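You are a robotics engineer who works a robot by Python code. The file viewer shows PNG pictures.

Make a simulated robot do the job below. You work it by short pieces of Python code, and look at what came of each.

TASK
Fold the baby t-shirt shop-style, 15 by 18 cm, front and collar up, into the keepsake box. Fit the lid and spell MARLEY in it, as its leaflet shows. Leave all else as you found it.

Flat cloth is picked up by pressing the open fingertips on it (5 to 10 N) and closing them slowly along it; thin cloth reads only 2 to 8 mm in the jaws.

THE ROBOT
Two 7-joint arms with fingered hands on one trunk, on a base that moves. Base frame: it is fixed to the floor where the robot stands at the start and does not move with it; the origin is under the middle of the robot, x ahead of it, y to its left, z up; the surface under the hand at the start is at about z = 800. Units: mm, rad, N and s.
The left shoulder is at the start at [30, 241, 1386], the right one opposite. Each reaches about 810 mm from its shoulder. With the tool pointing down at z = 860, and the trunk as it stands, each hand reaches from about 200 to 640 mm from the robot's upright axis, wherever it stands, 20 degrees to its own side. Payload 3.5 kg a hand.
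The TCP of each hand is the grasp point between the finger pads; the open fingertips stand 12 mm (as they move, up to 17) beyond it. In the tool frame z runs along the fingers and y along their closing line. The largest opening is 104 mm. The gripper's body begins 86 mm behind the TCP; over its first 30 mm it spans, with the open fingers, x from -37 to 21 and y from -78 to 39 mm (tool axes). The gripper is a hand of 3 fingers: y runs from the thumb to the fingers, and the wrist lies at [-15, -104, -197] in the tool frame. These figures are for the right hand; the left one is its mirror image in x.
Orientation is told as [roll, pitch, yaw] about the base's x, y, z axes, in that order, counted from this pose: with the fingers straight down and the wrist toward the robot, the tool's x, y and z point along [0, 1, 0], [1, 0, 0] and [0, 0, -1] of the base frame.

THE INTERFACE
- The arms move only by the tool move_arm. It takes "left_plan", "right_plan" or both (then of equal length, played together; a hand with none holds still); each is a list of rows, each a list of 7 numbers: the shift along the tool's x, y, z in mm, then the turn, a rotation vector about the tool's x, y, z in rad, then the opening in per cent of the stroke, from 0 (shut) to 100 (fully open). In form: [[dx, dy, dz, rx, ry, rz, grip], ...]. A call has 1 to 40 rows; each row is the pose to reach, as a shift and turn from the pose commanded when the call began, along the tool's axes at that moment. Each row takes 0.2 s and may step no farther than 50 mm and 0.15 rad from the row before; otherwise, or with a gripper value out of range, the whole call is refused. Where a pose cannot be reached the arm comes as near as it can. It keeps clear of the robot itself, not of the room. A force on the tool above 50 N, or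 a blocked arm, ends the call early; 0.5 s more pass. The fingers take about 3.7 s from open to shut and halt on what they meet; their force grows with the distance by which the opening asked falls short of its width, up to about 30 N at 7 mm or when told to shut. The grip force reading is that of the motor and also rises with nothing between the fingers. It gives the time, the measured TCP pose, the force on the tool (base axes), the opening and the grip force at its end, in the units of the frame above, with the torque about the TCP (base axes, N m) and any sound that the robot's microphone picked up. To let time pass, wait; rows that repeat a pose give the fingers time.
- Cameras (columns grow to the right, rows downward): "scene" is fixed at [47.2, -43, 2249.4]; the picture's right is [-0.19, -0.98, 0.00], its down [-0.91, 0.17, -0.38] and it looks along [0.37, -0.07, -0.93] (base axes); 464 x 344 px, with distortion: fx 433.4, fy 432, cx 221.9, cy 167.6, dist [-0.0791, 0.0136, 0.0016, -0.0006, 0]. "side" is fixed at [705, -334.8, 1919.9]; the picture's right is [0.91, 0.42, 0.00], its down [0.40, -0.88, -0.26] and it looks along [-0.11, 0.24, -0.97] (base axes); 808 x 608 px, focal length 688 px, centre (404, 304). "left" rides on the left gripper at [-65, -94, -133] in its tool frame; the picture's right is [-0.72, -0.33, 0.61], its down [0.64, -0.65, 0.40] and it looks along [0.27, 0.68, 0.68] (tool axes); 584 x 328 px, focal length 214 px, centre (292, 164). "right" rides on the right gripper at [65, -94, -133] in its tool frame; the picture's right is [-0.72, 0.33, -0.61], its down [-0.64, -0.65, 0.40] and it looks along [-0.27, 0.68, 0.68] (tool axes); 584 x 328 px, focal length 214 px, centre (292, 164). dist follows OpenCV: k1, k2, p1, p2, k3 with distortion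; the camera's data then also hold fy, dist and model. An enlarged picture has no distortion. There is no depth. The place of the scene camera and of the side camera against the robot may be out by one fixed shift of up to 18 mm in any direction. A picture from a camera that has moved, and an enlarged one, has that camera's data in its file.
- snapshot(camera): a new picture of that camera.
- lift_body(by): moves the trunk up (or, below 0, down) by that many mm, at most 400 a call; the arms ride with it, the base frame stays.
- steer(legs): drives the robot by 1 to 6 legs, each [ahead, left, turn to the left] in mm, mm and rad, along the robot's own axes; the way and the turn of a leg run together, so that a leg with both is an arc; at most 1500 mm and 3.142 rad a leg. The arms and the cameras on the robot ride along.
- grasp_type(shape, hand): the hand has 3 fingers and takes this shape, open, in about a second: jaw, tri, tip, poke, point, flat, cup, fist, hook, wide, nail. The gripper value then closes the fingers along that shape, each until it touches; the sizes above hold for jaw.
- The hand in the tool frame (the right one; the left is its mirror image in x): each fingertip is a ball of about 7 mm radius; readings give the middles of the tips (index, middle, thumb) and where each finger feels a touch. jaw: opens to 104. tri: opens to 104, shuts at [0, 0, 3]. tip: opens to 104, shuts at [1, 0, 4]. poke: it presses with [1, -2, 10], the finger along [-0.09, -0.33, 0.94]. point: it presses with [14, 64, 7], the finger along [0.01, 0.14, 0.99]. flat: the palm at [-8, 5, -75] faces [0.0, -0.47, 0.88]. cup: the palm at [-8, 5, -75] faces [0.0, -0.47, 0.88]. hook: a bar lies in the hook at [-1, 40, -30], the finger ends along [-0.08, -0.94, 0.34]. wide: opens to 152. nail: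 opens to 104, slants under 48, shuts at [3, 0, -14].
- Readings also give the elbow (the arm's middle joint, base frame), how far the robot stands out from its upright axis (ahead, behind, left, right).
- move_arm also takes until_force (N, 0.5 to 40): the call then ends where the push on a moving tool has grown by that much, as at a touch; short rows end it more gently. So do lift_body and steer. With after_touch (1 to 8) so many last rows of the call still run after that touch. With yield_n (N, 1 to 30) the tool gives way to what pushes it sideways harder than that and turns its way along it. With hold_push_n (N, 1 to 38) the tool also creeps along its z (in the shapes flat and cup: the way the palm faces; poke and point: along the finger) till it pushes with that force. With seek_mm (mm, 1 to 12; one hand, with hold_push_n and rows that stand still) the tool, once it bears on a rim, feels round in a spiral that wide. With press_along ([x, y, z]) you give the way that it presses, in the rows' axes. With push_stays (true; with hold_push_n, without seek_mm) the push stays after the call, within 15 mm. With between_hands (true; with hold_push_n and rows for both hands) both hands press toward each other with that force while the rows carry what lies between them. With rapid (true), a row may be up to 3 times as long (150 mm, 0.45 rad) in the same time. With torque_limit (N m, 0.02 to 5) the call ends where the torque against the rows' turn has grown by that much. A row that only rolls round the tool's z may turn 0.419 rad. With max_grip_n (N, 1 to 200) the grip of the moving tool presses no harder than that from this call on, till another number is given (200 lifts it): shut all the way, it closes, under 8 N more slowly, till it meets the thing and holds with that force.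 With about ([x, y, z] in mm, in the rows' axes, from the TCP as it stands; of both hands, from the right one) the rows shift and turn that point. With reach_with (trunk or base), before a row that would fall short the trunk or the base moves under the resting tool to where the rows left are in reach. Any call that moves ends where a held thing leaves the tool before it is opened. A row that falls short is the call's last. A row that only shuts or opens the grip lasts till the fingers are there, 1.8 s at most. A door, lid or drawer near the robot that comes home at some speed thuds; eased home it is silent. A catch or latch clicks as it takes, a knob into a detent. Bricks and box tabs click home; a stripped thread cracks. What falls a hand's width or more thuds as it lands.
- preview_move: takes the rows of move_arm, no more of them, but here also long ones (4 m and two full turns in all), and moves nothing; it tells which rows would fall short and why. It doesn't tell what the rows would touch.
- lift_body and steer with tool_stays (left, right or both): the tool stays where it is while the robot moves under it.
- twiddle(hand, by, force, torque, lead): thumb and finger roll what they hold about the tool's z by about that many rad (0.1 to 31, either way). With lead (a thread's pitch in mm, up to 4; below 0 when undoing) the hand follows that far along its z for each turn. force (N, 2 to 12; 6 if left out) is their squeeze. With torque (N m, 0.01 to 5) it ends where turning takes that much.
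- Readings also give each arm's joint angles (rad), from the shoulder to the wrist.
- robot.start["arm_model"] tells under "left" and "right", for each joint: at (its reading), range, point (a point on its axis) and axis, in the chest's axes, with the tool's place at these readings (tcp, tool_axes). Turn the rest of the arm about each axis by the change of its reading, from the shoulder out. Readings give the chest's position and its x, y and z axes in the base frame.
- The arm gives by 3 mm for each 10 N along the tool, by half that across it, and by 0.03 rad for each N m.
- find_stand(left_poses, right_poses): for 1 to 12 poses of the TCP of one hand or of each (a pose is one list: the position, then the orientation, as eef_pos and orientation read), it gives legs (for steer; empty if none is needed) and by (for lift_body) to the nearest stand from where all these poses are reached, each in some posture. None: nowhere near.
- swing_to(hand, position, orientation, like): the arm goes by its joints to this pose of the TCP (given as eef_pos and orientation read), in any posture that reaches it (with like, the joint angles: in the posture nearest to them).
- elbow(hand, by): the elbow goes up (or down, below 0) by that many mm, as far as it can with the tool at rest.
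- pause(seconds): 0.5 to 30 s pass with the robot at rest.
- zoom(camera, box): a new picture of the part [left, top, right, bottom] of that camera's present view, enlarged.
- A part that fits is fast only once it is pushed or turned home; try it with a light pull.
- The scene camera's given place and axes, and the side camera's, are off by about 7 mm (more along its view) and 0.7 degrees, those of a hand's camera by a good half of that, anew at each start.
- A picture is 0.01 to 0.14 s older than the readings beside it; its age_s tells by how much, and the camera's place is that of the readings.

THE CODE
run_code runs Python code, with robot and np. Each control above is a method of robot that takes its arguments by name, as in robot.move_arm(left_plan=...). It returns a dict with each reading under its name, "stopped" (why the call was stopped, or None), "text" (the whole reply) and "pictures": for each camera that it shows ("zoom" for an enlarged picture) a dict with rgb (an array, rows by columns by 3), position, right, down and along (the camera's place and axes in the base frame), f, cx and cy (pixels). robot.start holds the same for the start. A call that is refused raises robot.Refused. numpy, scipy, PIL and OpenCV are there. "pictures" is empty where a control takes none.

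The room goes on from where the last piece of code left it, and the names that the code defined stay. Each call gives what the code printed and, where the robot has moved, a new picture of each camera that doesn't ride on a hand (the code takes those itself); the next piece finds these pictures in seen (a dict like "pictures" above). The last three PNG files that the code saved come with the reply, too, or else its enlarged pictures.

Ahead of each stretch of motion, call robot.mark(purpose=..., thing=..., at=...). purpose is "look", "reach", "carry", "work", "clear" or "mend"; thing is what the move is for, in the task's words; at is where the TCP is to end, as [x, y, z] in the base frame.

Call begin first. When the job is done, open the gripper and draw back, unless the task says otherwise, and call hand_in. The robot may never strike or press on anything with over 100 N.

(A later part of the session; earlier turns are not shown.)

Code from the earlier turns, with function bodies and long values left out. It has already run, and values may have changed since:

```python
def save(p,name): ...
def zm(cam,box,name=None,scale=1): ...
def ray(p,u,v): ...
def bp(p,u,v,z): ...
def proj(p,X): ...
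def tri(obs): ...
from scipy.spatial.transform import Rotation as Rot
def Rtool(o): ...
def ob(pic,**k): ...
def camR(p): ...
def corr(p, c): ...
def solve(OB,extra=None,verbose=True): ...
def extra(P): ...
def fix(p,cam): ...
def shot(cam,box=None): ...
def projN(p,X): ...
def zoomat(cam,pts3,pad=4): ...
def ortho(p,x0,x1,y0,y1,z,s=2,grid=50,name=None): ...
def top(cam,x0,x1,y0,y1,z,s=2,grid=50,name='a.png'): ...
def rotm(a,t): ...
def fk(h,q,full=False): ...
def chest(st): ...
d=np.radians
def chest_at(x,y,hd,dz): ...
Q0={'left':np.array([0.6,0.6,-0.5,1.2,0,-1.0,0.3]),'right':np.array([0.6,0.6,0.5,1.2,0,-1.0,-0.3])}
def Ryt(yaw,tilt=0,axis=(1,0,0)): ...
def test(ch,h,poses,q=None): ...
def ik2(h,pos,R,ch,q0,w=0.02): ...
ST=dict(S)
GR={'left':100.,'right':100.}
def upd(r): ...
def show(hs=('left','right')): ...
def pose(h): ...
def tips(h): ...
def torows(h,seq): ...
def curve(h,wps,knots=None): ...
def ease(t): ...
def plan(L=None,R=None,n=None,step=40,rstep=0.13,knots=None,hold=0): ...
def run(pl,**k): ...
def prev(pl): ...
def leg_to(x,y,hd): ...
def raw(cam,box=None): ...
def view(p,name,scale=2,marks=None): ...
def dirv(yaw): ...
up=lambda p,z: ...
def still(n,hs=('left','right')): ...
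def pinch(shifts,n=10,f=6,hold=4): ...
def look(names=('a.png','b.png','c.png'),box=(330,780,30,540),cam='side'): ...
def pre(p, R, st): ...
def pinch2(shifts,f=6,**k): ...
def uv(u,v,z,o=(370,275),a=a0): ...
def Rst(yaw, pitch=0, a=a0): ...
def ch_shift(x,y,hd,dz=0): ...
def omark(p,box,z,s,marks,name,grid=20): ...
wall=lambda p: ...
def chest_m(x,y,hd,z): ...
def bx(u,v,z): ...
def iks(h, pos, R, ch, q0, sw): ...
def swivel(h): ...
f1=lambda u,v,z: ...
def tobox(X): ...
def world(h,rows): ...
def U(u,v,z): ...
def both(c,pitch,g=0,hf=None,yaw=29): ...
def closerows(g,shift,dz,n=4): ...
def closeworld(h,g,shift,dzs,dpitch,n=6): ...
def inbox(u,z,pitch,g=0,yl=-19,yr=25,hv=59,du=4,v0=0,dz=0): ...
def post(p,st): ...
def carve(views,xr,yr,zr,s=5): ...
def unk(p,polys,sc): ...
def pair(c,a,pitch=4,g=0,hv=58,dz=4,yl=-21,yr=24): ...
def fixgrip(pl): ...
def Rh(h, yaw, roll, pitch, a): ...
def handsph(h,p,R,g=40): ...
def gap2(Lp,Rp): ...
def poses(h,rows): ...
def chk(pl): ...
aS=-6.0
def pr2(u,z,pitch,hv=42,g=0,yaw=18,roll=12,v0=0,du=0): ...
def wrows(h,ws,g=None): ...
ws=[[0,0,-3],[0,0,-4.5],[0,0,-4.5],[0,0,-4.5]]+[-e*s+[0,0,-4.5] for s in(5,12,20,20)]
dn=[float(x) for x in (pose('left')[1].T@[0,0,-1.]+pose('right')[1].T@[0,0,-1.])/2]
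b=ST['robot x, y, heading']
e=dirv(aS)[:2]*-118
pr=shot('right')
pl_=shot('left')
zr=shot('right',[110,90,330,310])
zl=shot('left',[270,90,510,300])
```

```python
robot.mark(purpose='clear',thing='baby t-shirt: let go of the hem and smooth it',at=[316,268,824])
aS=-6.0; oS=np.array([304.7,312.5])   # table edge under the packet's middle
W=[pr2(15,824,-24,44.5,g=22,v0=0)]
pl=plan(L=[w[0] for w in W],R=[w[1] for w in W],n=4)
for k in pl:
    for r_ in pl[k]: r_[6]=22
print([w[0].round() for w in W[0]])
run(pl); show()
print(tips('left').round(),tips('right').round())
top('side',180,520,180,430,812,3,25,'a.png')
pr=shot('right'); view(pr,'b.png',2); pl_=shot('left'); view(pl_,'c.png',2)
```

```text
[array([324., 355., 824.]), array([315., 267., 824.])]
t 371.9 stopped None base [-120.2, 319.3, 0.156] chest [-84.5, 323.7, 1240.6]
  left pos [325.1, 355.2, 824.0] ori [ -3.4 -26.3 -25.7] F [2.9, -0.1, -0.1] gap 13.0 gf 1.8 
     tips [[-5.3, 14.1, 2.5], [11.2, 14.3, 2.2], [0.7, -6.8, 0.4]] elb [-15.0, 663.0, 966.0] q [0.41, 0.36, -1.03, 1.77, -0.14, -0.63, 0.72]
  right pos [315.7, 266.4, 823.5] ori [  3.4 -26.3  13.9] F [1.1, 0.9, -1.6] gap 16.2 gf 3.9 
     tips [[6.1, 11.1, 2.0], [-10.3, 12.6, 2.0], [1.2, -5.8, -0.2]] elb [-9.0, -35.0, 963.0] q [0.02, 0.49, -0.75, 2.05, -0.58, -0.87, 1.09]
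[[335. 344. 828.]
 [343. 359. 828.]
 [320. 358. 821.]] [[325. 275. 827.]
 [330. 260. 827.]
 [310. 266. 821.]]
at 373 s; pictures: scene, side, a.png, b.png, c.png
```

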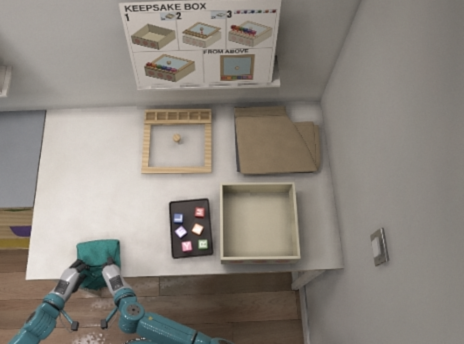

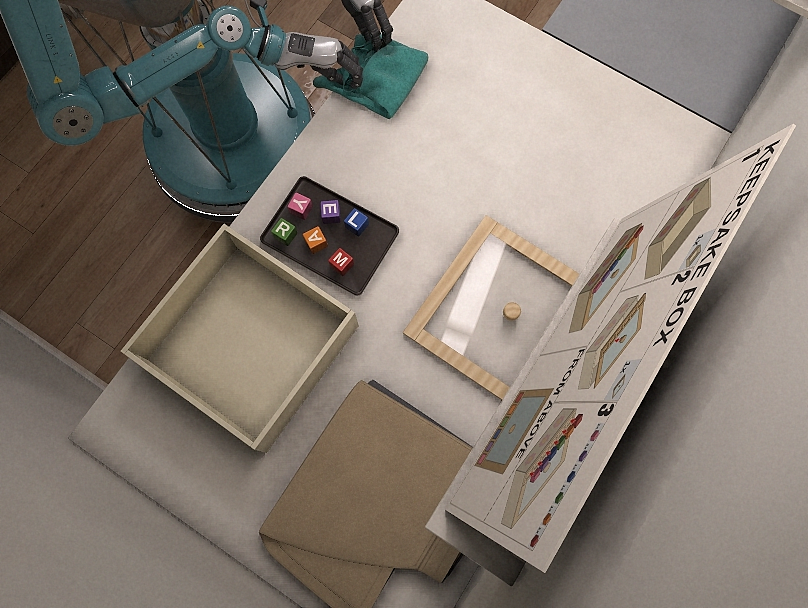

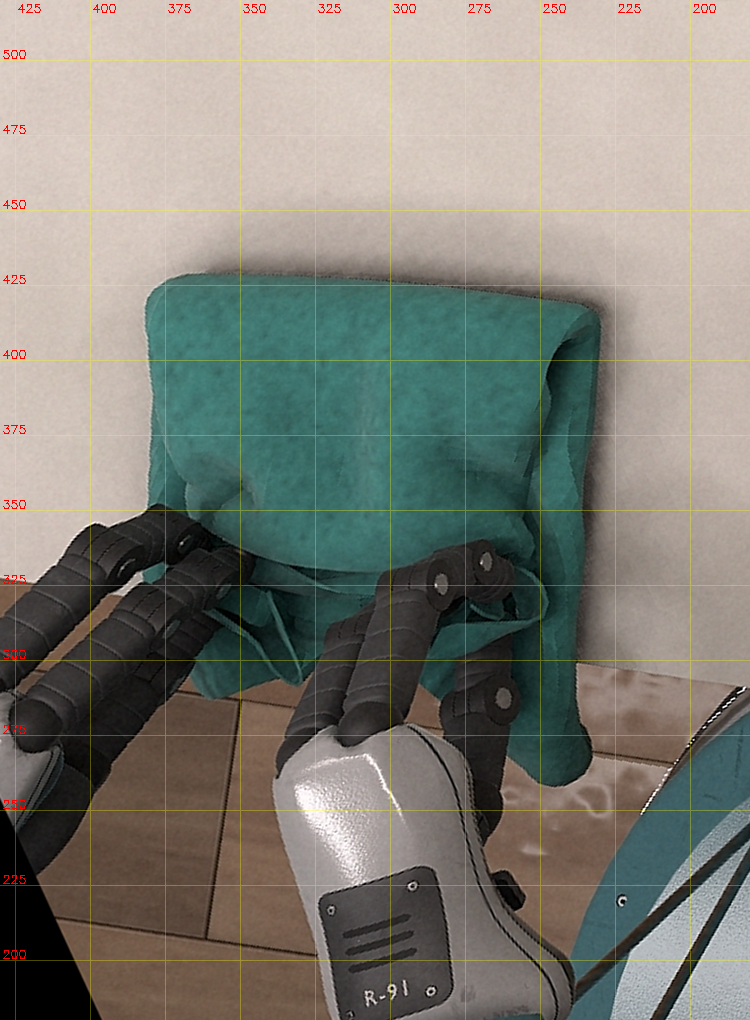

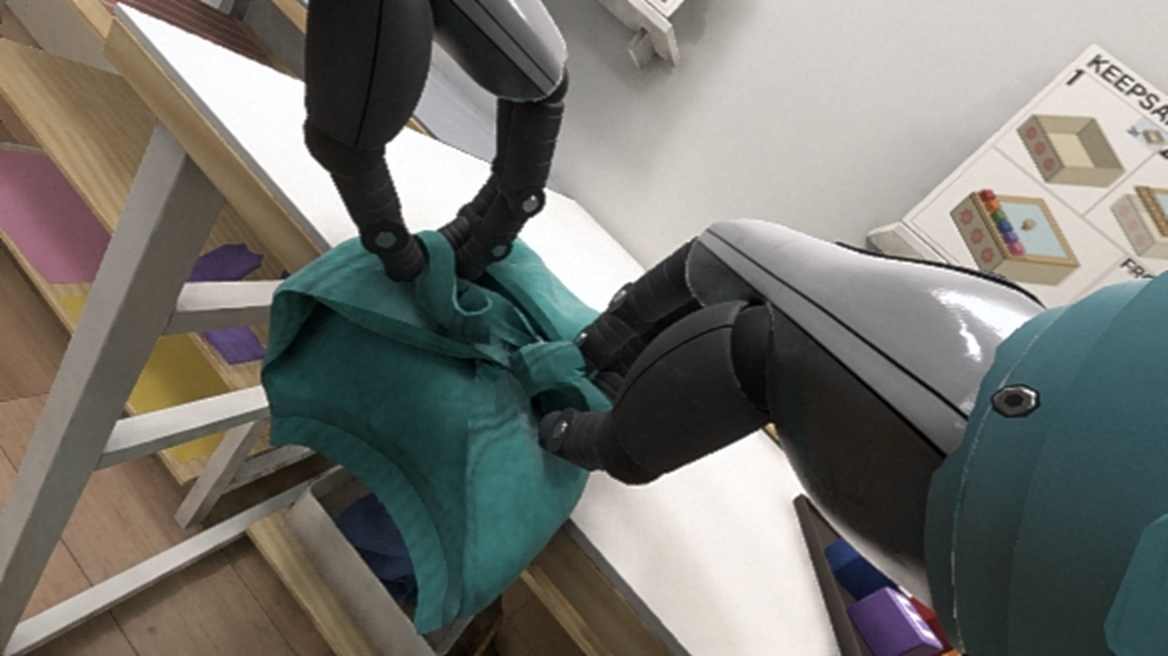

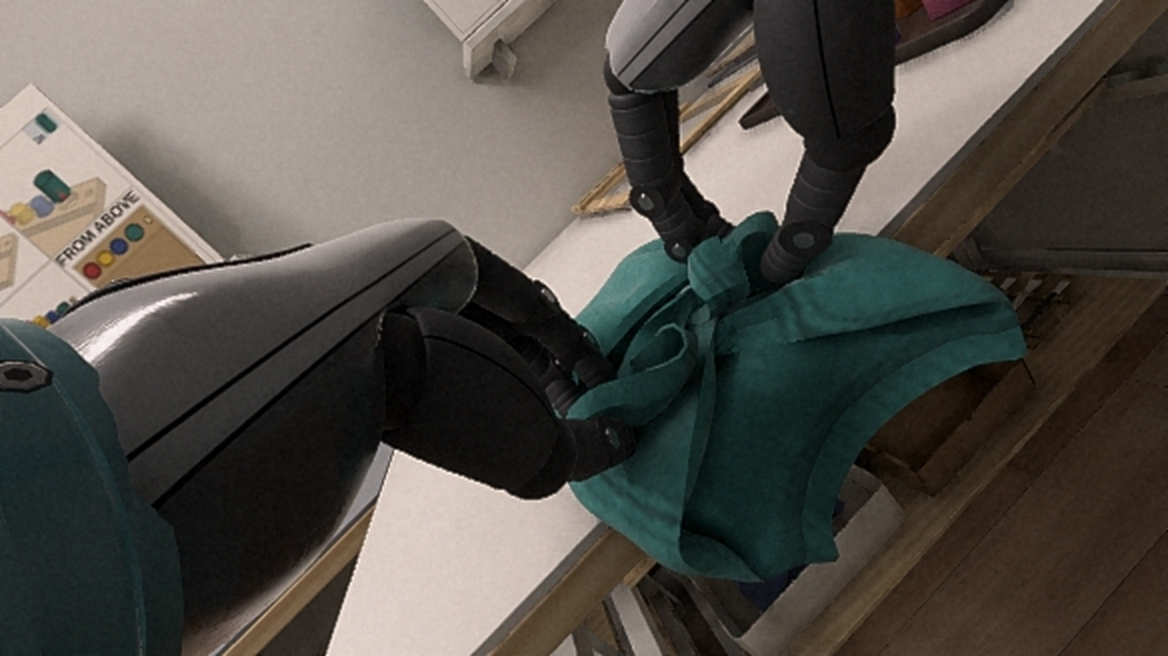

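```python
print('L tip',tri([(pr,272/2,445/2),(pl_,837/2,560/2)]))
print('R tip',tri([(pr,420/2,635/2),(pl_,1027/2,358/2)]))
W=[pr2(8,822,-12,45,g=27),pr2(-14,820,-8,46,g=33),pr2(-48,816,-14,47,g=38),pr2(-92,818,-38,49,g=50,yaw=14)]
pl=plan(L=[w[0] for w in W],R=[w[1] for w in W],n=11); chk(pl); prev(pl)
```

```text
L tip (array([271. , 338.6, 750.9]), [0.0681902718973788, 0.06819027189738443])
R tip (array([247.3, 257.6, 768. ]), [0.09941362814447775, 0.09941362814446694])
gap [38, 38, 38, 40, 42, 42, 40, 38, 36, 33, 32]
{'left_plan': 11, 'right_plan': 11} every row is in reach
left fingertips at the last pose, as now bent (base frame): [[229.0, 360.0, 825.0], [234.0, 376.0, 822.0], [212.0, 374.0, 807.0]]
right fingertips at the last pose, as now bent (base frame): [[220.0, 283.0, 824.0], [222.0, 266.0, 824.0], [199.0, 272.0, 807.0]]
at 376 s; pictures: scene, side
```

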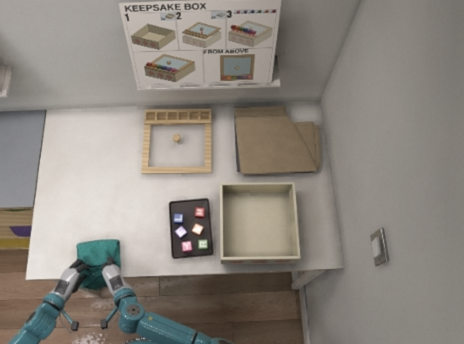

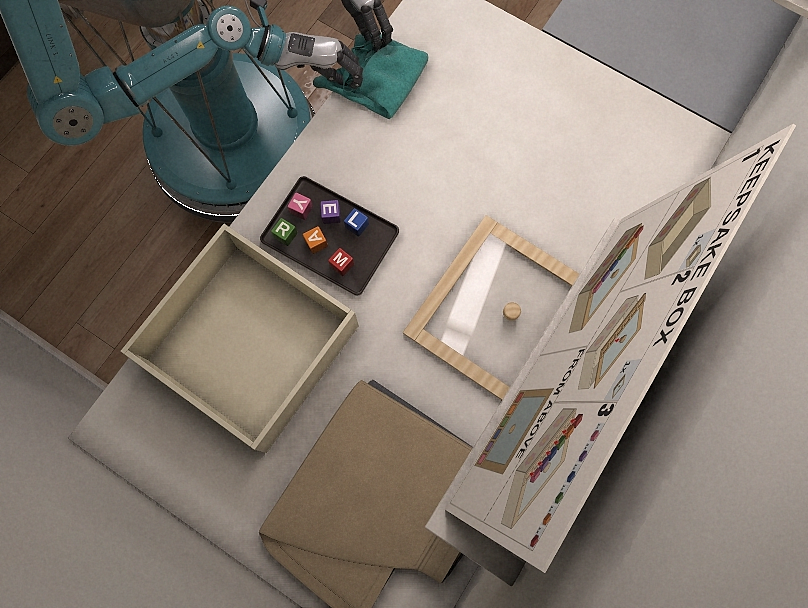

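```python
run(pl); show()
top('side',180,520,180,430,812,3,25,'a.png')
pr=shot('right'); view(pr,'b.png',2); pl_=shot('left'); view(pl_,'c.png',2)
```

```text
t 381.7 stopped None base [-120.2, 319.3, 0.156] chest [-84.4, 323.6, 1240.5]
  left pos [218.9, 370.5, 817.6] ori [ -0.7 -39.7 -23.8] F [3.6, 0.6, -0.5] gap 50.8 gf 0.1 
     tips [[-5.9, 33.0, 3.7], [10.7, 33.4, 4.2], [0.6, -33.4, 2.9]] elb [-182.0, 636.0, 955.0] q [-0.2, 0.34, -0.75, 1.94, -0.94, -0.26, 1.02]
  right pos [208.3, 274.1, 817.9] ori [  0.9 -39.6  11.6] F [2.3, 1.1, -4.4] gap 51.0 gf 0.2 
     tips [[6.3, 33.3, 4.4], [-11.6, 33.8, 3.3], [-0.1, -35.0, 4.1]] elb [-112.0, -27.0, 972.0] q [-0.33, 0.42, -0.86, 2.01, -1.47, -0.87, 1.58]
at 383 s; pictures: scene, side, a.png, b.png, c.png
```

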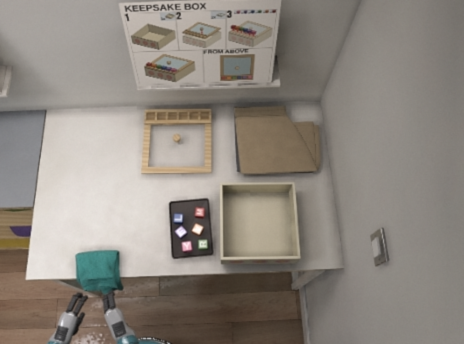

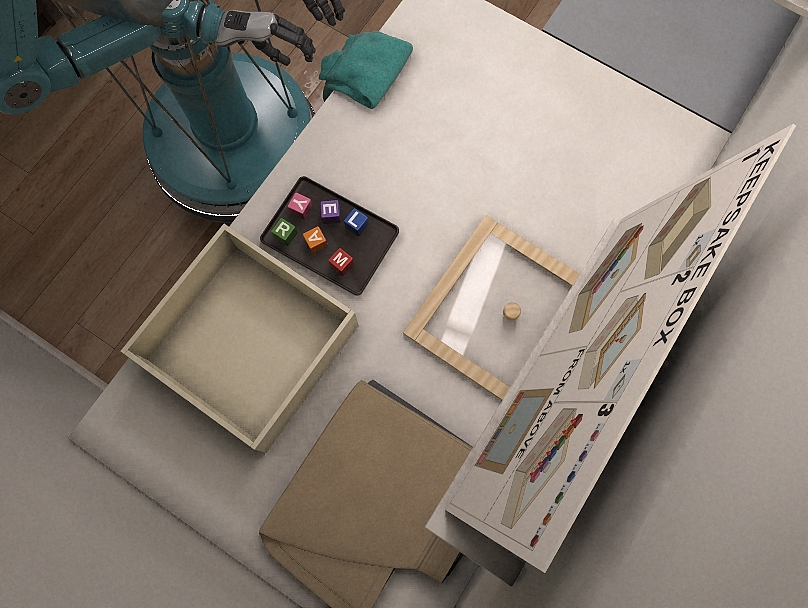

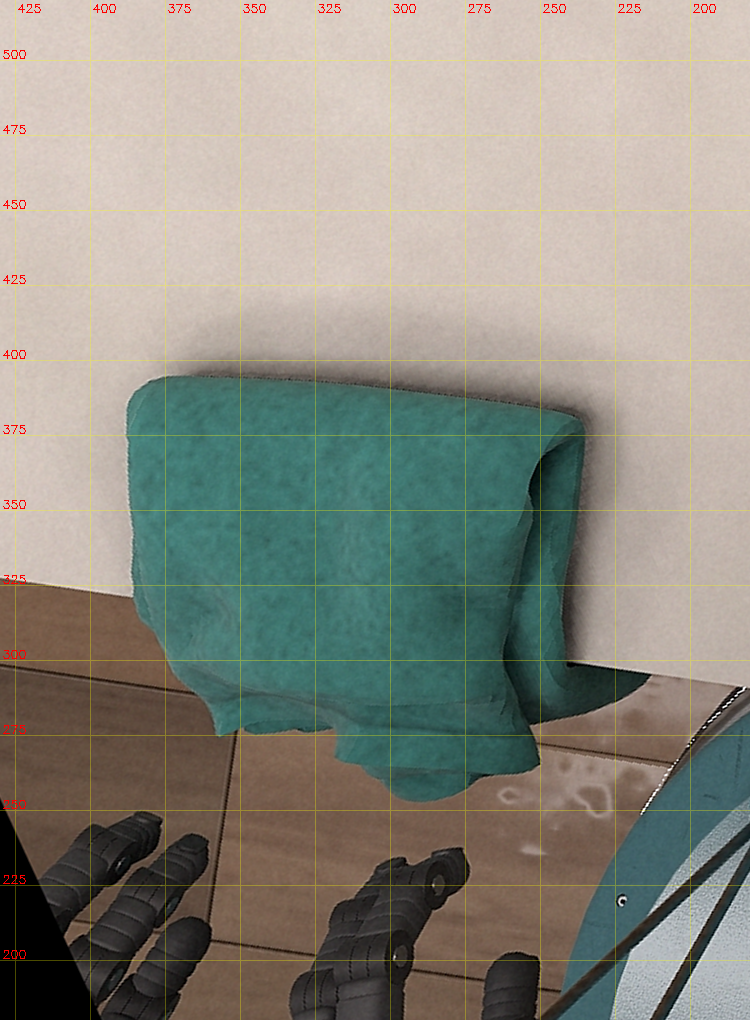

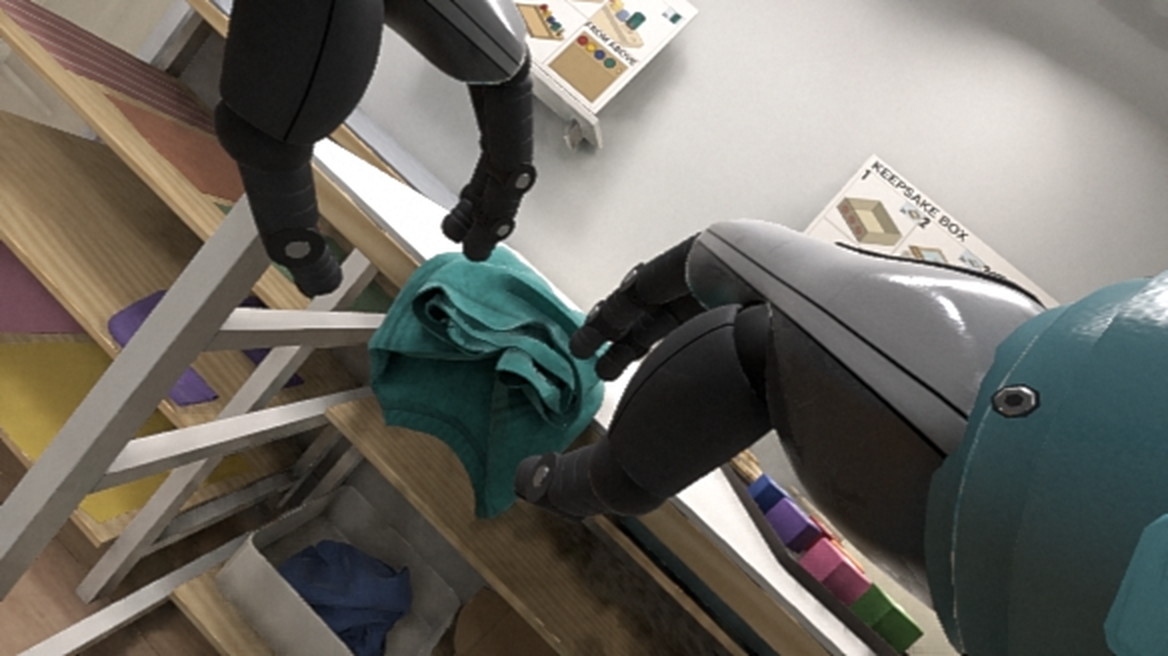

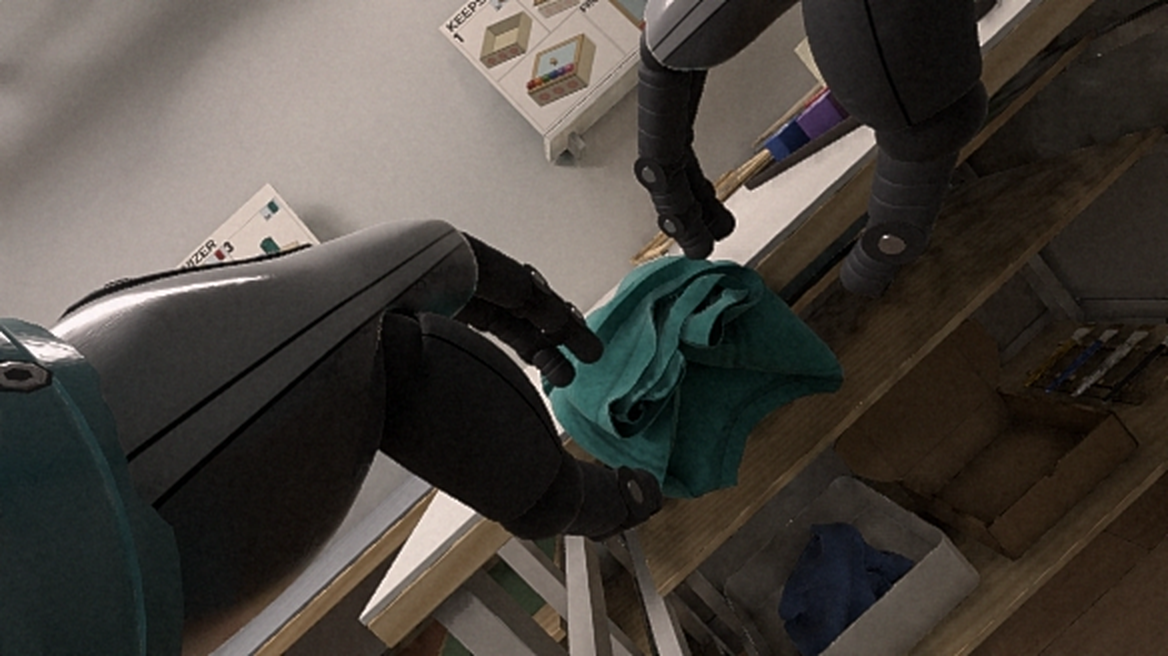

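```python
zr=robot.zoom(camera='right',box=[165,110,325,270])['pictures']['zoom']; view(zr,'a.png',2)
zl=robot.zoom(camera='left',box=[265,105,435,265])['pictures']['zoom']; view(zl,'b.png',2)
print(zr['rgb'].shape,zl['rgb'].shape,zr['position'],zl['position'])
top('side',180,520,180,430,812,3,25,'c.png')
```

```text
(328, 584, 3) (328, 584, 3) [ 42.  304.2 861. ] [ 48.  375.3 861.1]
at 383 s; pictures: a.png, b.png, c.png
```

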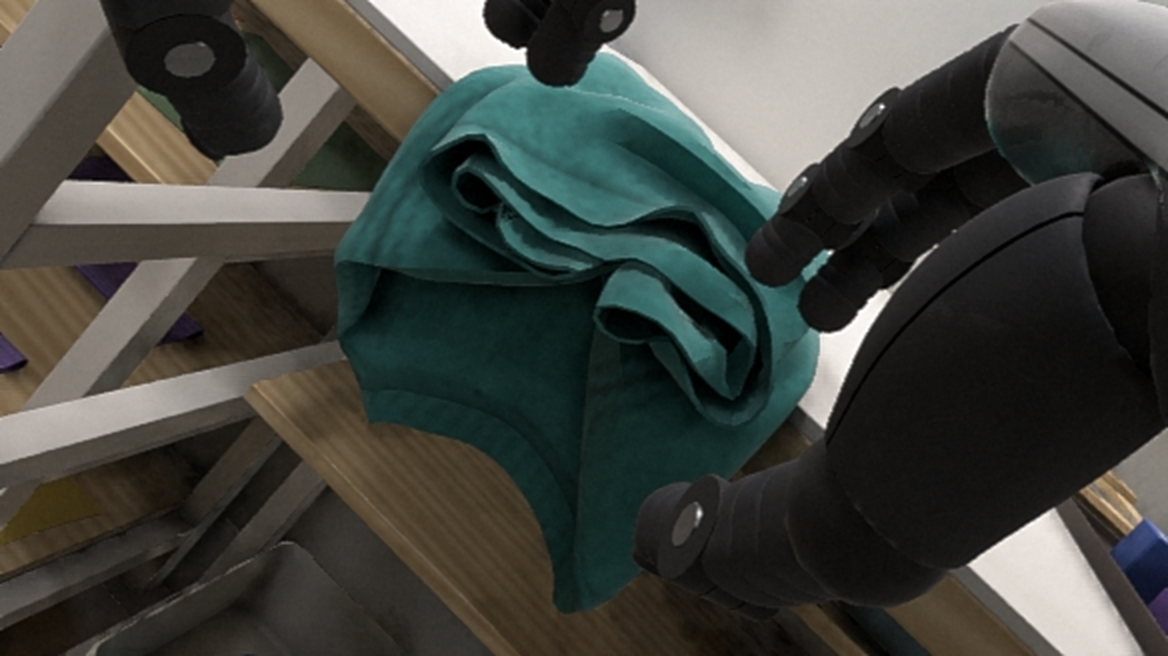

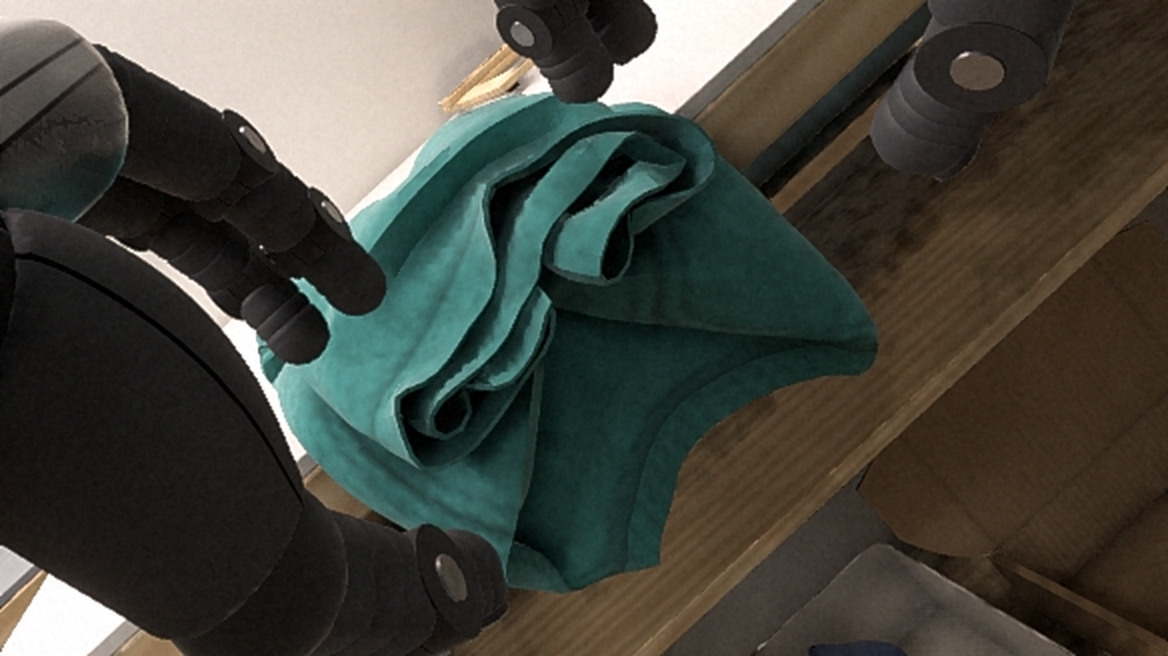

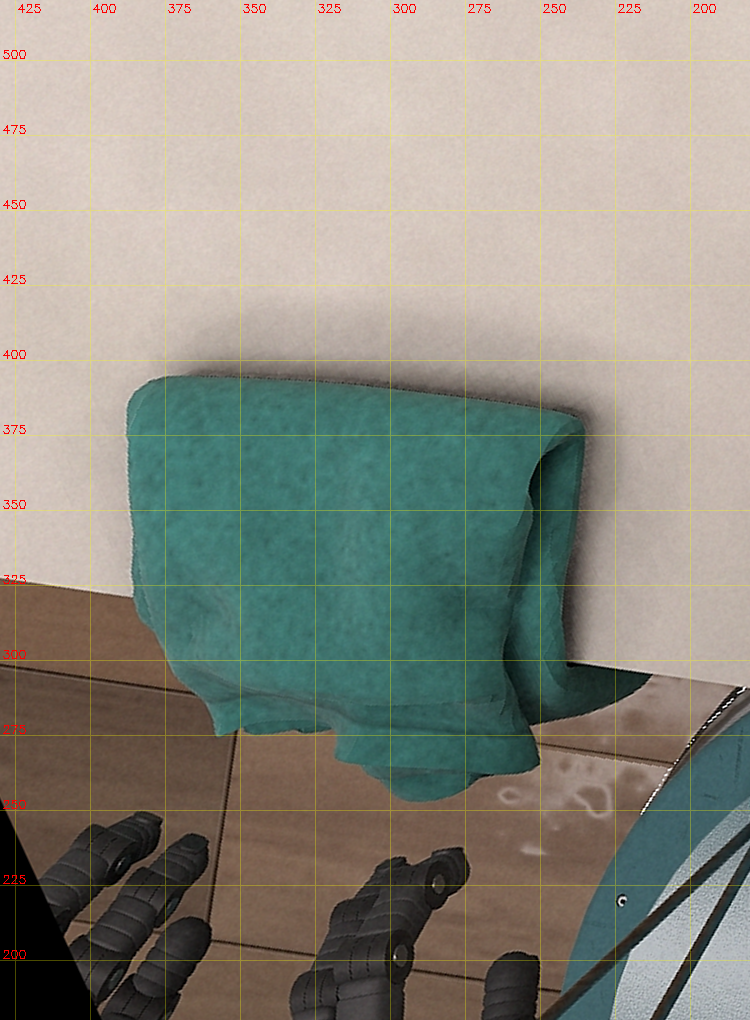

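```python
aE=-7.8; oE=np.array([304.7,312.5])
def toE(X): 
    v=np.array(X[:2])-oE; return np.array([v@dirv(aE)[:2],v@dirv(aE+90)[:2],X[2]]).round()
F={'Ltip':((370,421),(660,565)),'Rtip':((565,611),(870,370)),'Lsh':((337,262),(509,583)),'Lsh2':((340,340),(572,591)),'hemL':((424,168),(420,467)),'hemL2':((470,135),(394,402)),'hemR':((735,424),(712,165)),'flapR':((597,315),(603,283)),'crest':((692,211),(485,185))}
for k,(a,b) in F.items():
    X,e=tri([(zr,a[0]/2,a[1]/2),(zl,b[0]/2,b[1]/2)]); print(k,X.round(),toE(X),round(e[0],1))
# table edge & apron
for u,v in((455,82),(800,405),(920,520)): print('edge R',toE(bp(zr,u/2,v/2,801.5)))
for u,v in((675,113),(795,3),(298,463)): print('edge L',toE(bp(zl,u/2,v/2,801.5)))
def onplane(p,u,v,uu):
    o,dd=ray(p,u,v); n=dirv(aE); t=((np.r_[oE,0]+n*uu-o)@n)/(dd@n); return o+t*dd
for u,v in((700,122),(745,165),(905,15),(765,195)): print('face L',toE(onplane(zl,u/2,v/2,0)))
for u,v in((395,150),(440,95),(300,55)): print('face R',toE(onplane(zr,u/2,v/2,0)))
```

```text
Ltip [275. 337. 719.] [-33.  20. 719.] 3.0
Rtip [253. 265. 727.] [-44. -54. 727.] 3.3
Lsh [269. 370. 750.] [-43.  52. 750.] 3.1
Lsh2 [282. 359. 728.] [-29.  43. 728.] 2.5
hemL [265. 367. 789.] [-47.  49. 789.] 1.3
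hemL2 [257. 361. 806.] [-54.  42. 806.] 0.2
hemR [240. 268. 799.] [-58. -53. 799.] 2.0
flapR [238. 309. 798.] [-66. -13. 798.] 1.5
crest [255. 309. 829.] [-49. -11. 829.] 0.1
edge R [ -3.  78. 802.]
edge R [  0. -66. 802.]
edge R [  -1. -114.  802.]
edge L [-13. -72. 802.]
edge L [ -13. -120.  802.]
edge L [-15.  76. 802.]
face L [ -0. -82. 791.]
face L [ -0. -84. 772.]
face L [   0. -152.  772.]
face L [  0. -82. 760.]
face R [  0.  80. 772.]
face R [  0.  80. 795.]
face R [ -0. 123. 773.]
at 383 s; pictures: none, as the robot has not moved
```

```python
def onv(p,u,v,vv):
    o,dd=ray(p,u,v); n=dirv(aE+90); t=((np.r_[oE,0]+n*vv-o)@n)/(dd@n); return o+t*dd
for (u,v),vv in zip(((440,97),(400,150),(365,210),(337,255)),(74,70,62,55)): print('Ledge',toE(onv(zr,u/2,v/2,vv)))
for (u,v),vv in zip(((715,150),(750,183),(800,232),(850,290),(877,330)),(-66,-66,-65,-63,-60)): print('Redge',toE(onv(zl,u/2,v/2,vv)))
# stereo on outlines
def epi(pa,a,pb,poly):
    best=None
    for i in range(len(poly)-1):
        for t in np.linspace(0,1,21):
            b=np.array(poly[i])*(1-t)+np.array(poly[i+1])*t
            X,e=tri([(pa,a[0]/2,a[1]/2),(pb,b[0]/2,b[1]/2)])
            if best is None or abs(e[0]-2.0)<best[0]: best=(abs(e[0]-2.0),X,e[0])
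    return toE(best[1])
for a in((715,150),(750,183),(800,232),(850,290)): print('R st',epi(zl,a,zr,[(815,370),(800,405),(735,475),(640,575),(590,607)]))
for a in((440,97),(400,150),(365,210)): print('L st',epi(zr,a,zl,[(285,430),(305,460),(350,495),(410,530),(509,583)]))
pL,RL=pose('left')
def ontool(p,u,v,x):
    o,dd=ray(p,u,v); n=RL[:,0]; t=((pL+n*x-o)@n)/(dd@n); return (RL.T@(o+t*dd-pL)).round()
for nm,(u,v),x in(('th tip',(320,275),0),('th dip',(296,248),-7),('th mid',(258,140),-4),('th midback',(217,125),0),('th inner',(320,145),0),('th base in',(383,20),0),('th back',(225,60),0),('ix tip',(478,245),-6),('ix dip',(502,232),-12),('ix pip',(524,180),-13),('ix mcp',(500,85),-6),('palm',(430,60),-12)):
    print(nm,ontool(pr,u/2,v/2,x))
```

```text
Ledge [-12.  74. 797.]
Ledge [-18.  70. 779.]
Ledge [-27.  62. 763.]
Ledge [-38.  55. 753.]
Redge [-33. -66. 792.]
Redge [-37. -66. 779.]
Redge [-43. -65. 763.]
Redge [-48. -63. 745.]
Redge [-52. -60. 734.]
R st [-43. -62. 793.]
R st [-45. -62. 784.]
R st [-53. -61. 766.]
R st [-63. -57. 751.]
L st [ -9.  75. 798.]
L st [-14.  71. 780.]
L st [-32.  60. 763.]
th tip [  0. -33.   3.]
th dip [ -7. -42. -17.]
th mid [ -4. -45. -52.]
th midback [  0. -53. -54.]
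th inner [  0. -29. -47.]
th base in [ -0.  -9. -82.]
th back [ -0. -48. -70.]
ix tip [-6. 33.  2.]
ix dip [-12.  41.  -8.]
ix pip [-13.  46. -34.]
ix mcp [ -6.  30. -69.]
palm [-12.  -1. -77.]
at 383 s; pictures: none, as the robot has not moved
```

```python
print([ (j['range']) for j in robot.start['arm_model']['right']['joints']] if 'joints' in robot.start['arm_model']['right'] else robot.start['arm_model']['right'])
def E(u,v,z): return np.r_[oE+dirv(aE)[:2]*u+dirv(aE+90)[:2]*v,z]
def RE(h,pitch,yaw=14,roll=10): return Rh(h,yaw,roll,pitch,aE)
def thumbpose(h,u,v,z,pitch,g,yaw=14,roll=10):
    R=RE(h,pitch,yaw,roll); t=np.array([0,-(7.5+0.52*g),2.])
    return (E(u,v,z)-R@t,R,g)
def ori(R):
    R0=Rtool([0,0,0]); return Rot.from_matrix(R@R0.T).as_euler('xyz')
def P6(w): return [float(x) for x in w[0]]+[float(x) for x in ori(w[1])]
print(ori(pose('left')[1]),ST['left_orientation'] if 'left_orientation' in ST else [k for k in ST])
for pit in(-80,-95,-110):
    Ls=[thumbpose('left',-70,50,715,pit,100),thumbpose('left',-8,47,720,pit,100),thumbpose('left',-22,47,792,pit+15,0)]
    Rs=[thumbpose('right',-80,-46,722,pit,100),thumbpose('right',-22,-43,727,pit,100),thumbpose('right',-22,-43,792,pit+15,0)]
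    r=robot.find_stand(left_poses=[P6(w) for w in Ls],right_poses=[P6(w) for w in Rs]); print(pit,r['text'],[int(gap2(a,b)) for a,b in zip(Ls,Rs)])
```

```text
{'at': [-0.49812, 0.40335, 0.18256, 2.21343, 0.37158, -1.05907, 0.11537], 'range': [[-1.15192, 2.96706], [-0.40143, 2.56563], [-2.56563, 2.56563], [0.03491, 2.51327], [-2.86234, 2.86234], [-2.00713, 2.00713], [-3.00197, 3.00197]], 'point': [[20.0, -173.5, 0.0], [20.0, -240.5, 0.0], [-19.8, -276.0, -73.1], [-86.7, -363.7, -255.4], [6.1, -366.5, -266.9], [192.0, -347.3, -236.9], [226.4, -347.3, -279.9]], 'axis': [[0.0, -1.0, 0.0], [-0.8785, 0.0, 0.4778], [-0.4394, -0.3925, -0.808], [0.025, -0.9045, 0.4258], [0.9822, 0.1016, 0.1583], [0.091, -0.9932, 0.0733], [0.6245, -0.0004, -0.7811]], 'slides': [False, False, False, False, False, False, False], 'tcp': [302.1, -332.4, -431.1], 'tool_axes': [[-0.0011, 1.0, -0.0014], [0.9996, 0.0011, 0.0287], [0.0287, -0.0014, -0.9996]]}
[-0.  -0.7 -0.4] [-0.012, -0.693, -0.415]
-80 legs: []
by: -100.0 [-4, -8, 11]
-95 legs: []
by: -200.0 [-4, -8, 11]
-110 legs: []
by: -200.0 [-4, -8, 11]
at 383 s; pictures: scene, side
```

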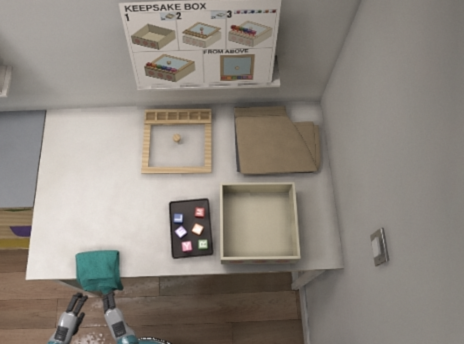

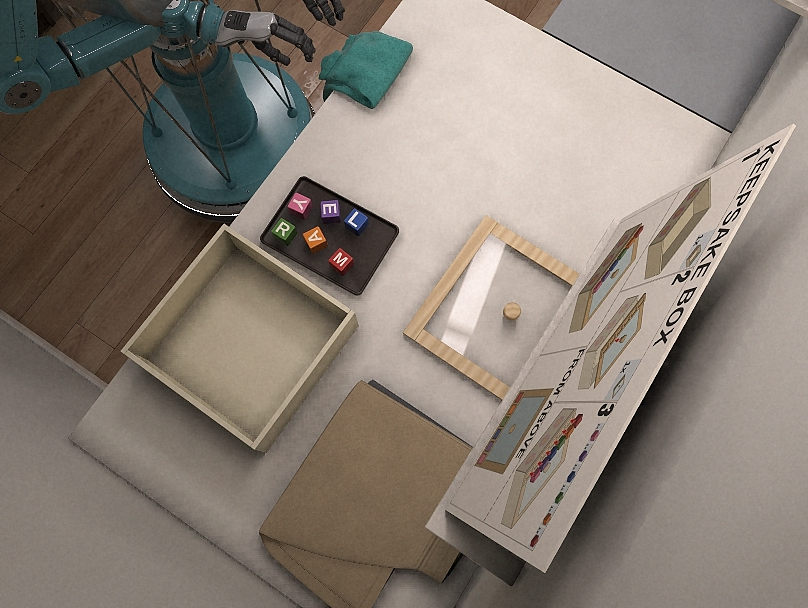

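```python
def TP(h,u,v,z,pitch,g): return thumbpose(h,u,v,z,pitch,g,yaw=4,roll=20)
def scoop(pit):
    Ls=[TP('left',-72,46,716,pit,100),TP('left',-8,45,719,pit,100),TP('left',-45,43,757,pit,85),TP('left',-22,42,793,pit+12,0)]
    Rs=[TP('right',-80,-44,722,pit,100),TP('right',-20,-43,726,pit,100),TP('right',-52,-45,762,pit,85),TP('right',-22,-46,793,pit+12,0)]
    return Ls,Rs
for pit in(-95,):
    Ls,Rs=scoop(pit); print([int(gap2(a,b)) for a,b in zip(Ls,Rs)])
    for ub,cz in((-520,1060),(-580,1060),(-580,1000),(-640,1000)):
        b=E(ub,0,0); ch=chest_m(b[0],b[1],d(aE),cz); print('stand',ub,cz,b.round())
        test(ch,'right',[w[:2] for w in Rs],np.array(ST['right_joints'] if 'right_joints' in ST else Q0['right']))
print([k for k in ST])
```

```text
[23, 22, 22, 27]
stand -520 1060 [-210.  383.    0.]
right [211.5 284.1 780.8] err 0 0.00 margin 0.48 q [-0.08, 0.08, -0.46, 1.62, -0.03, 0.98, -0.19] elb [-214.  130.  760.] wr [ 33. 219. 663.]
right [271.1 276.9 784.8] err 0 0.00 margin 0.45 q [0.09, 0.05, -0.44, 1.5, -0.0, 0.94, -0.15] elb [-161.  132.  753.] wr [ 93. 212. 667.]
right [239.9 278.7 813.1] err 0 0.00 margin 0.48 q [-0.03, 0.08, -0.44, 1.71, -0.01, 0.85, -0.16] elb [-197.  127.  757.] wr [ 61. 214. 695.]
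right [275.5 269.9 800.7] err 0 0.00 margin 0.46 q [-0.01, 0.06, -0.41, 1.78, 0.04, 0.56, -0.12] elb [-190.  130.  756.] wr [ 76. 208. 720.]
stand -580 1060 [-270.  391.    0.]
right [211.5 284.1 780.8] err 0 0.00 margin 0.43 q [0.09, 0.03, -0.42, 1.48, -0.03, 0.95, -0.12] elb [-221.  144.  753.] wr [ 33. 219. 663.]
right [271.1 276.9 784.8] err 0 0.00 margin 0.40 q [0.27, -0.0, -0.4, 1.3, -0.02, 0.95, -0.09] elb [-164.  145.  756.] wr [ 93. 212. 667.]
right [239.9 278.7 813.1] err 0 0.00 margin 0.43 q [0.15, 0.03, -0.41, 1.54, -0.02, 0.83, -0.1] elb [-202.  141.  753.] wr [ 61. 214. 695.]
right [275.5 269.9 800.7] err 0 0.00 margin 0.43 q [0.18, 0.03, -0.38, 1.61, 0.03, 0.55, -0.05] elb [-193.  141.  753.] wr [ 76. 208. 720.]
stand -580 1000 [-270.  391.    0.]
right [211.5 284.1 780.8] err 0 0.00 margin 0.51 q [0.07, 0.11, -0.48, 1.77, 0.07, 0.74, -0.22] elb [-228.  124.  694.] wr [ 33. 219. 663.]
right [271.1 276.9 784.8] err 0 0.00 margin 0.47 q [0.25, 0.07, -0.45, 1.62, 0.09, 0.72, -0.17] elb [-172.  126.  693.] wr [ 93. 212. 667.]
right [239.9 278.7 813.1] err 0 0.00 margin 0.50 q [0.15, 0.09, -0.46, 1.82, 0.09, 0.61, -0.2] elb [-203.  124.  692.] wr [ 61. 214. 695.]
right [275.5 269.9 800.7] err 0 0.00 margin 0.46 q [0.18, 0.06, -0.41, 1.86, 0.14, 0.33, -0.17] elb [-192.  132.  692.] wr [ 76. 208. 720.]
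stand -640 1000 [-329.  399.    0.]
right [211.5 284.1 780.8] err 0 0.00 margin 0.44 q [0.23, 0.04, -0.41, 1.6, 0.01, 0.73, -0.11] elb [-235.  144.  693.] wr [ 33. 219. 663.]
right [271.1 276.9 784.8] err 0 0.00 margin 0.41 q [0.42, 0.01, -0.4, 1.39, 0.02, 0.75, -0.07] elb [-177.  145.  702.] wr [ 93. 212. 667.]
right [239.9 278.7 813.1] err 0 0.00 margin 0.43 q [0.32, 0.03, -0.4, 1.62, 0.02, 0.62, -0.09] elb [-209.  142.  695.] wr [ 61. 214. 695.]
right [275.5 269.9 800.7] err 0 0.00 margin 0.42 q [0.36, 0.02, -0.37, 1.66, 0.07, 0.35, -0.04] elb [-195.  143.  698.] wr [ 76. 208. 720.]
['stopped', 'text', 'clock', 'left_eef_pos', 'left_orientation', 'left_contact_force', 'left_wrist_torque', 'left_finger_gap', 'left_grasp_force', 'left_shape', 'left_fingertips', 'left_joint angles', 'left_elbow', 'right_eef_pos', 'right_orientation', 'right_contact_force', 'right_wrist_torque', 'right_finger_gap', 'right_grasp_force', 'right_shape', 'right_fingertips', 'right_joint angles', 'right_elbow', 'trunk travel left (down, up)', 'robot x, y, heading', 'stands out', 'chest position', 'chest axes', 'pictures', 'arm_model', "left joints allow a turn about the tool's z of", "right joints allow a turn about the tool's z of", 'left_mean force', 'right_mean force', 'right_touch', 'left_touch', 'stopped in row 4 (right hand)', 'the right forearm leant on something, up to 19 N', 'stops so far', 'stopped in row 10 (right hand)', 'left hand out of reach, approached as far as the arm can', 'stopped in row 11 (right hand)', 'left_still pressing with', 'right_still pressing with']
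at 383 s; pictures: none, as the robot has not moved
```

```python
print(ST['trunk travel left (down, up)'])
robot.mark(purpose='reach',thing='baby t-shirt: its open end at the table edge',at=[211,284,781])
b=E(-535,0,0)
upd(robot.steer(legs=[leg_to(b[0],b[1],d(aE))])); 
upd(robot.lift_body(by=-190,tool_stays='both')); show()
```

```text
[-335.0, 419.0]
t 386.2 stopped None base [-224.9, 382.7, -0.139] chest [-181.3, 377.6, 1206.1]
  left pos [113.3, 335.4, 818.4] ori [ -0.7 -39.7 -40.7] F [4.1, 0.1, -1.0] gap 51.0 gf 0.0 
     tips [[-5.9, 33.0, 3.7], [10.7, 33.4, 4.2], [0.6, -33.4, 2.9]] elb [-172.0, 724.0, 925.0] q [-0.15, 0.42, -0.83, 2.09, -0.83, -0.41, 0.94]
  right pos [75.5, 246.0, 818.5] ori [  0.9 -39.6  -5.4] F [2.5, 0.5, -4.6] gap 51.0 gf 0.1 
     tips [[6.3, 33.3, 4.4], [-11.6, 33.8, 3.3], [-0.1, -35.0, 4.1]] elb [-323.0, 48.0, 944.0] q [-0.36, 0.43, -0.85, 2.16, -1.41, -0.88, 1.44]
at 386 s; pictures: scene, side
```

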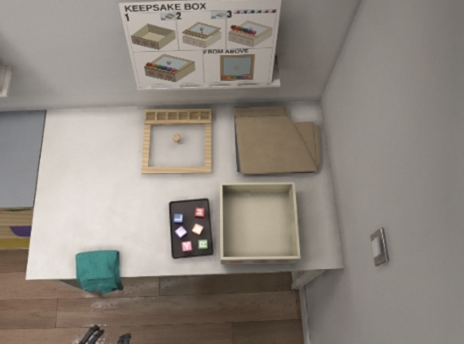

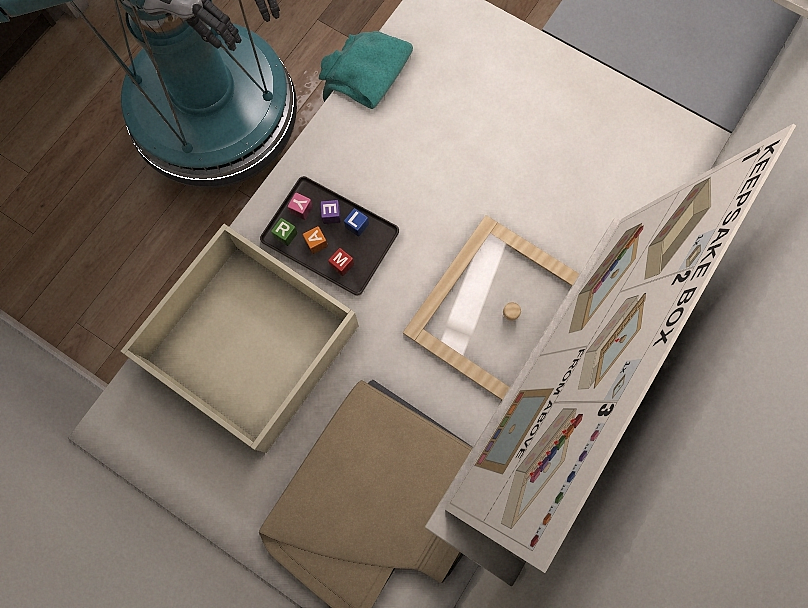

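```python
print(ST['text'][:300])
Lw=[(E(-125,43,925),RE('left',-88,4,20),100)]; Rw=[(E(-130,-42,928),RE('right',-88,4,20),100)]
pl=plan(L=Lw,R=Rw,n=8); chk(pl); prev(pl)
```

```text
clock: 386.2
left_eef_pos: [113.3, 335.4, 818.4]
left_orientation: [-0.012, -0.693, -0.71]
left_contact_force: [4.1, 0.1, -1.0]
left_wrist_torque: [-0.11, 0.16, -0.44]
left_finger_gap: 51.0
left_grasp_force: 0.0
left_shape: jaw
left_fingertips: [[-5.9, 33.0, 3.7], [10.7, 33.4, 4.2], [0.6, -33.4, 2.9
gap [31, 32, 34, 35, 35, 33, 31, 28, 26, 24]
{'left_plan': 10, 'right_plan': 10} every row is in reach
left fingertips at the last pose, as now bent (base frame): [[187.0, 363.0, 956.0], [195.0, 378.0, 957.0], [189.0, 373.0, 890.0]]
right fingertips at the last pose, as now bent (base frame): [[173.0, 298.0, 960.0], [177.0, 281.0, 961.0], [172.0, 287.0, 893.0]]
at 386 s; pictures: scene, side
```

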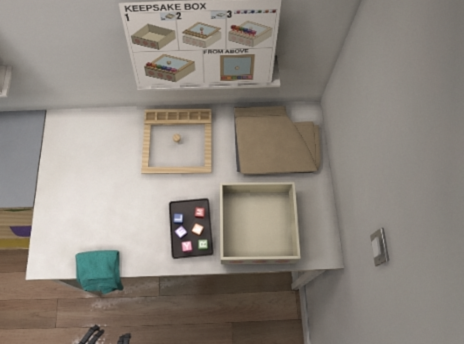

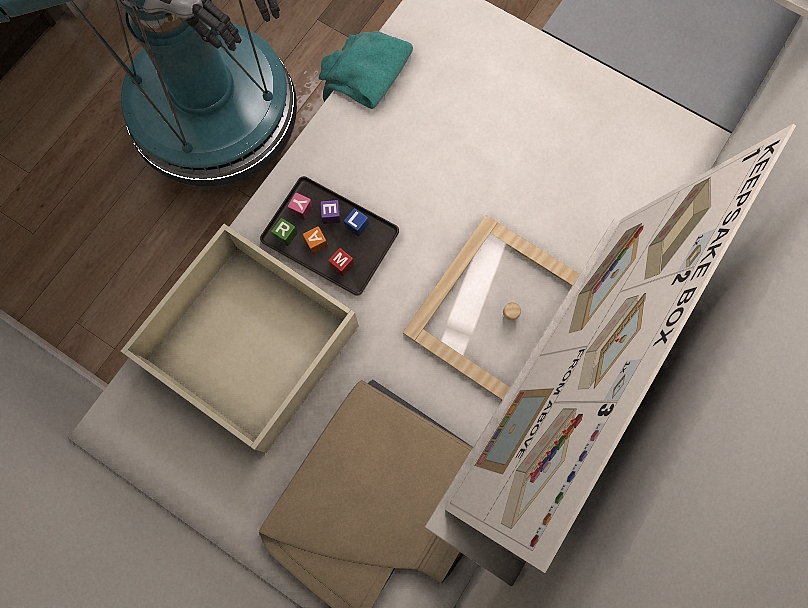

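```python
run(pl)
r=upd(robot.lift_body(by=-150)); show()
print(toE(pose('left')[0]),toE(pose('right')[0]))
pr=shot('right'); view(pr,'a.png',2); pl_=shot('left'); view(pl_,'b.png',2)
```

```text
t 393.1 stopped None base [-224.9, 382.7, -0.139] chest [-127.6, 370.3, 1056.1]
  left pos [186.6, 372.3, 774.2] ori [ 58.3 -86.1 -86.2] F [7.6, 0.4, -0.7] gap 97.5 gf 0.0 
     tips [[-5.9, 58.4, 3.8], [10.4, 58.7, 5.0], [-0.6, -59.4, 1.1]] elb [-178.0, 661.0, 771.0] q [-0.17, 0.18, -0.54, 1.81, 0.12, 0.86, -0.32]
  right pos [170.5, 288.1, 777.9] ori [-58.2 -86.2  70.4] F [4.4, -0.4, -6.7] gap 104.0 gf 0.0 
     tips [[6.2, 58.0, 3.1], [-11.0, 59.0, 3.7], [1.0, -60.3, 0.7]] elb [-136.0, -9.0, 781.0] q [0.34, 0.56, -1.29, 1.83, -2.19, -1.21, 2.15]
[-125.   43.  774.] [-130.  -42.  778.]
at 394 s; pictures: scene, side, a.png, b.png
```

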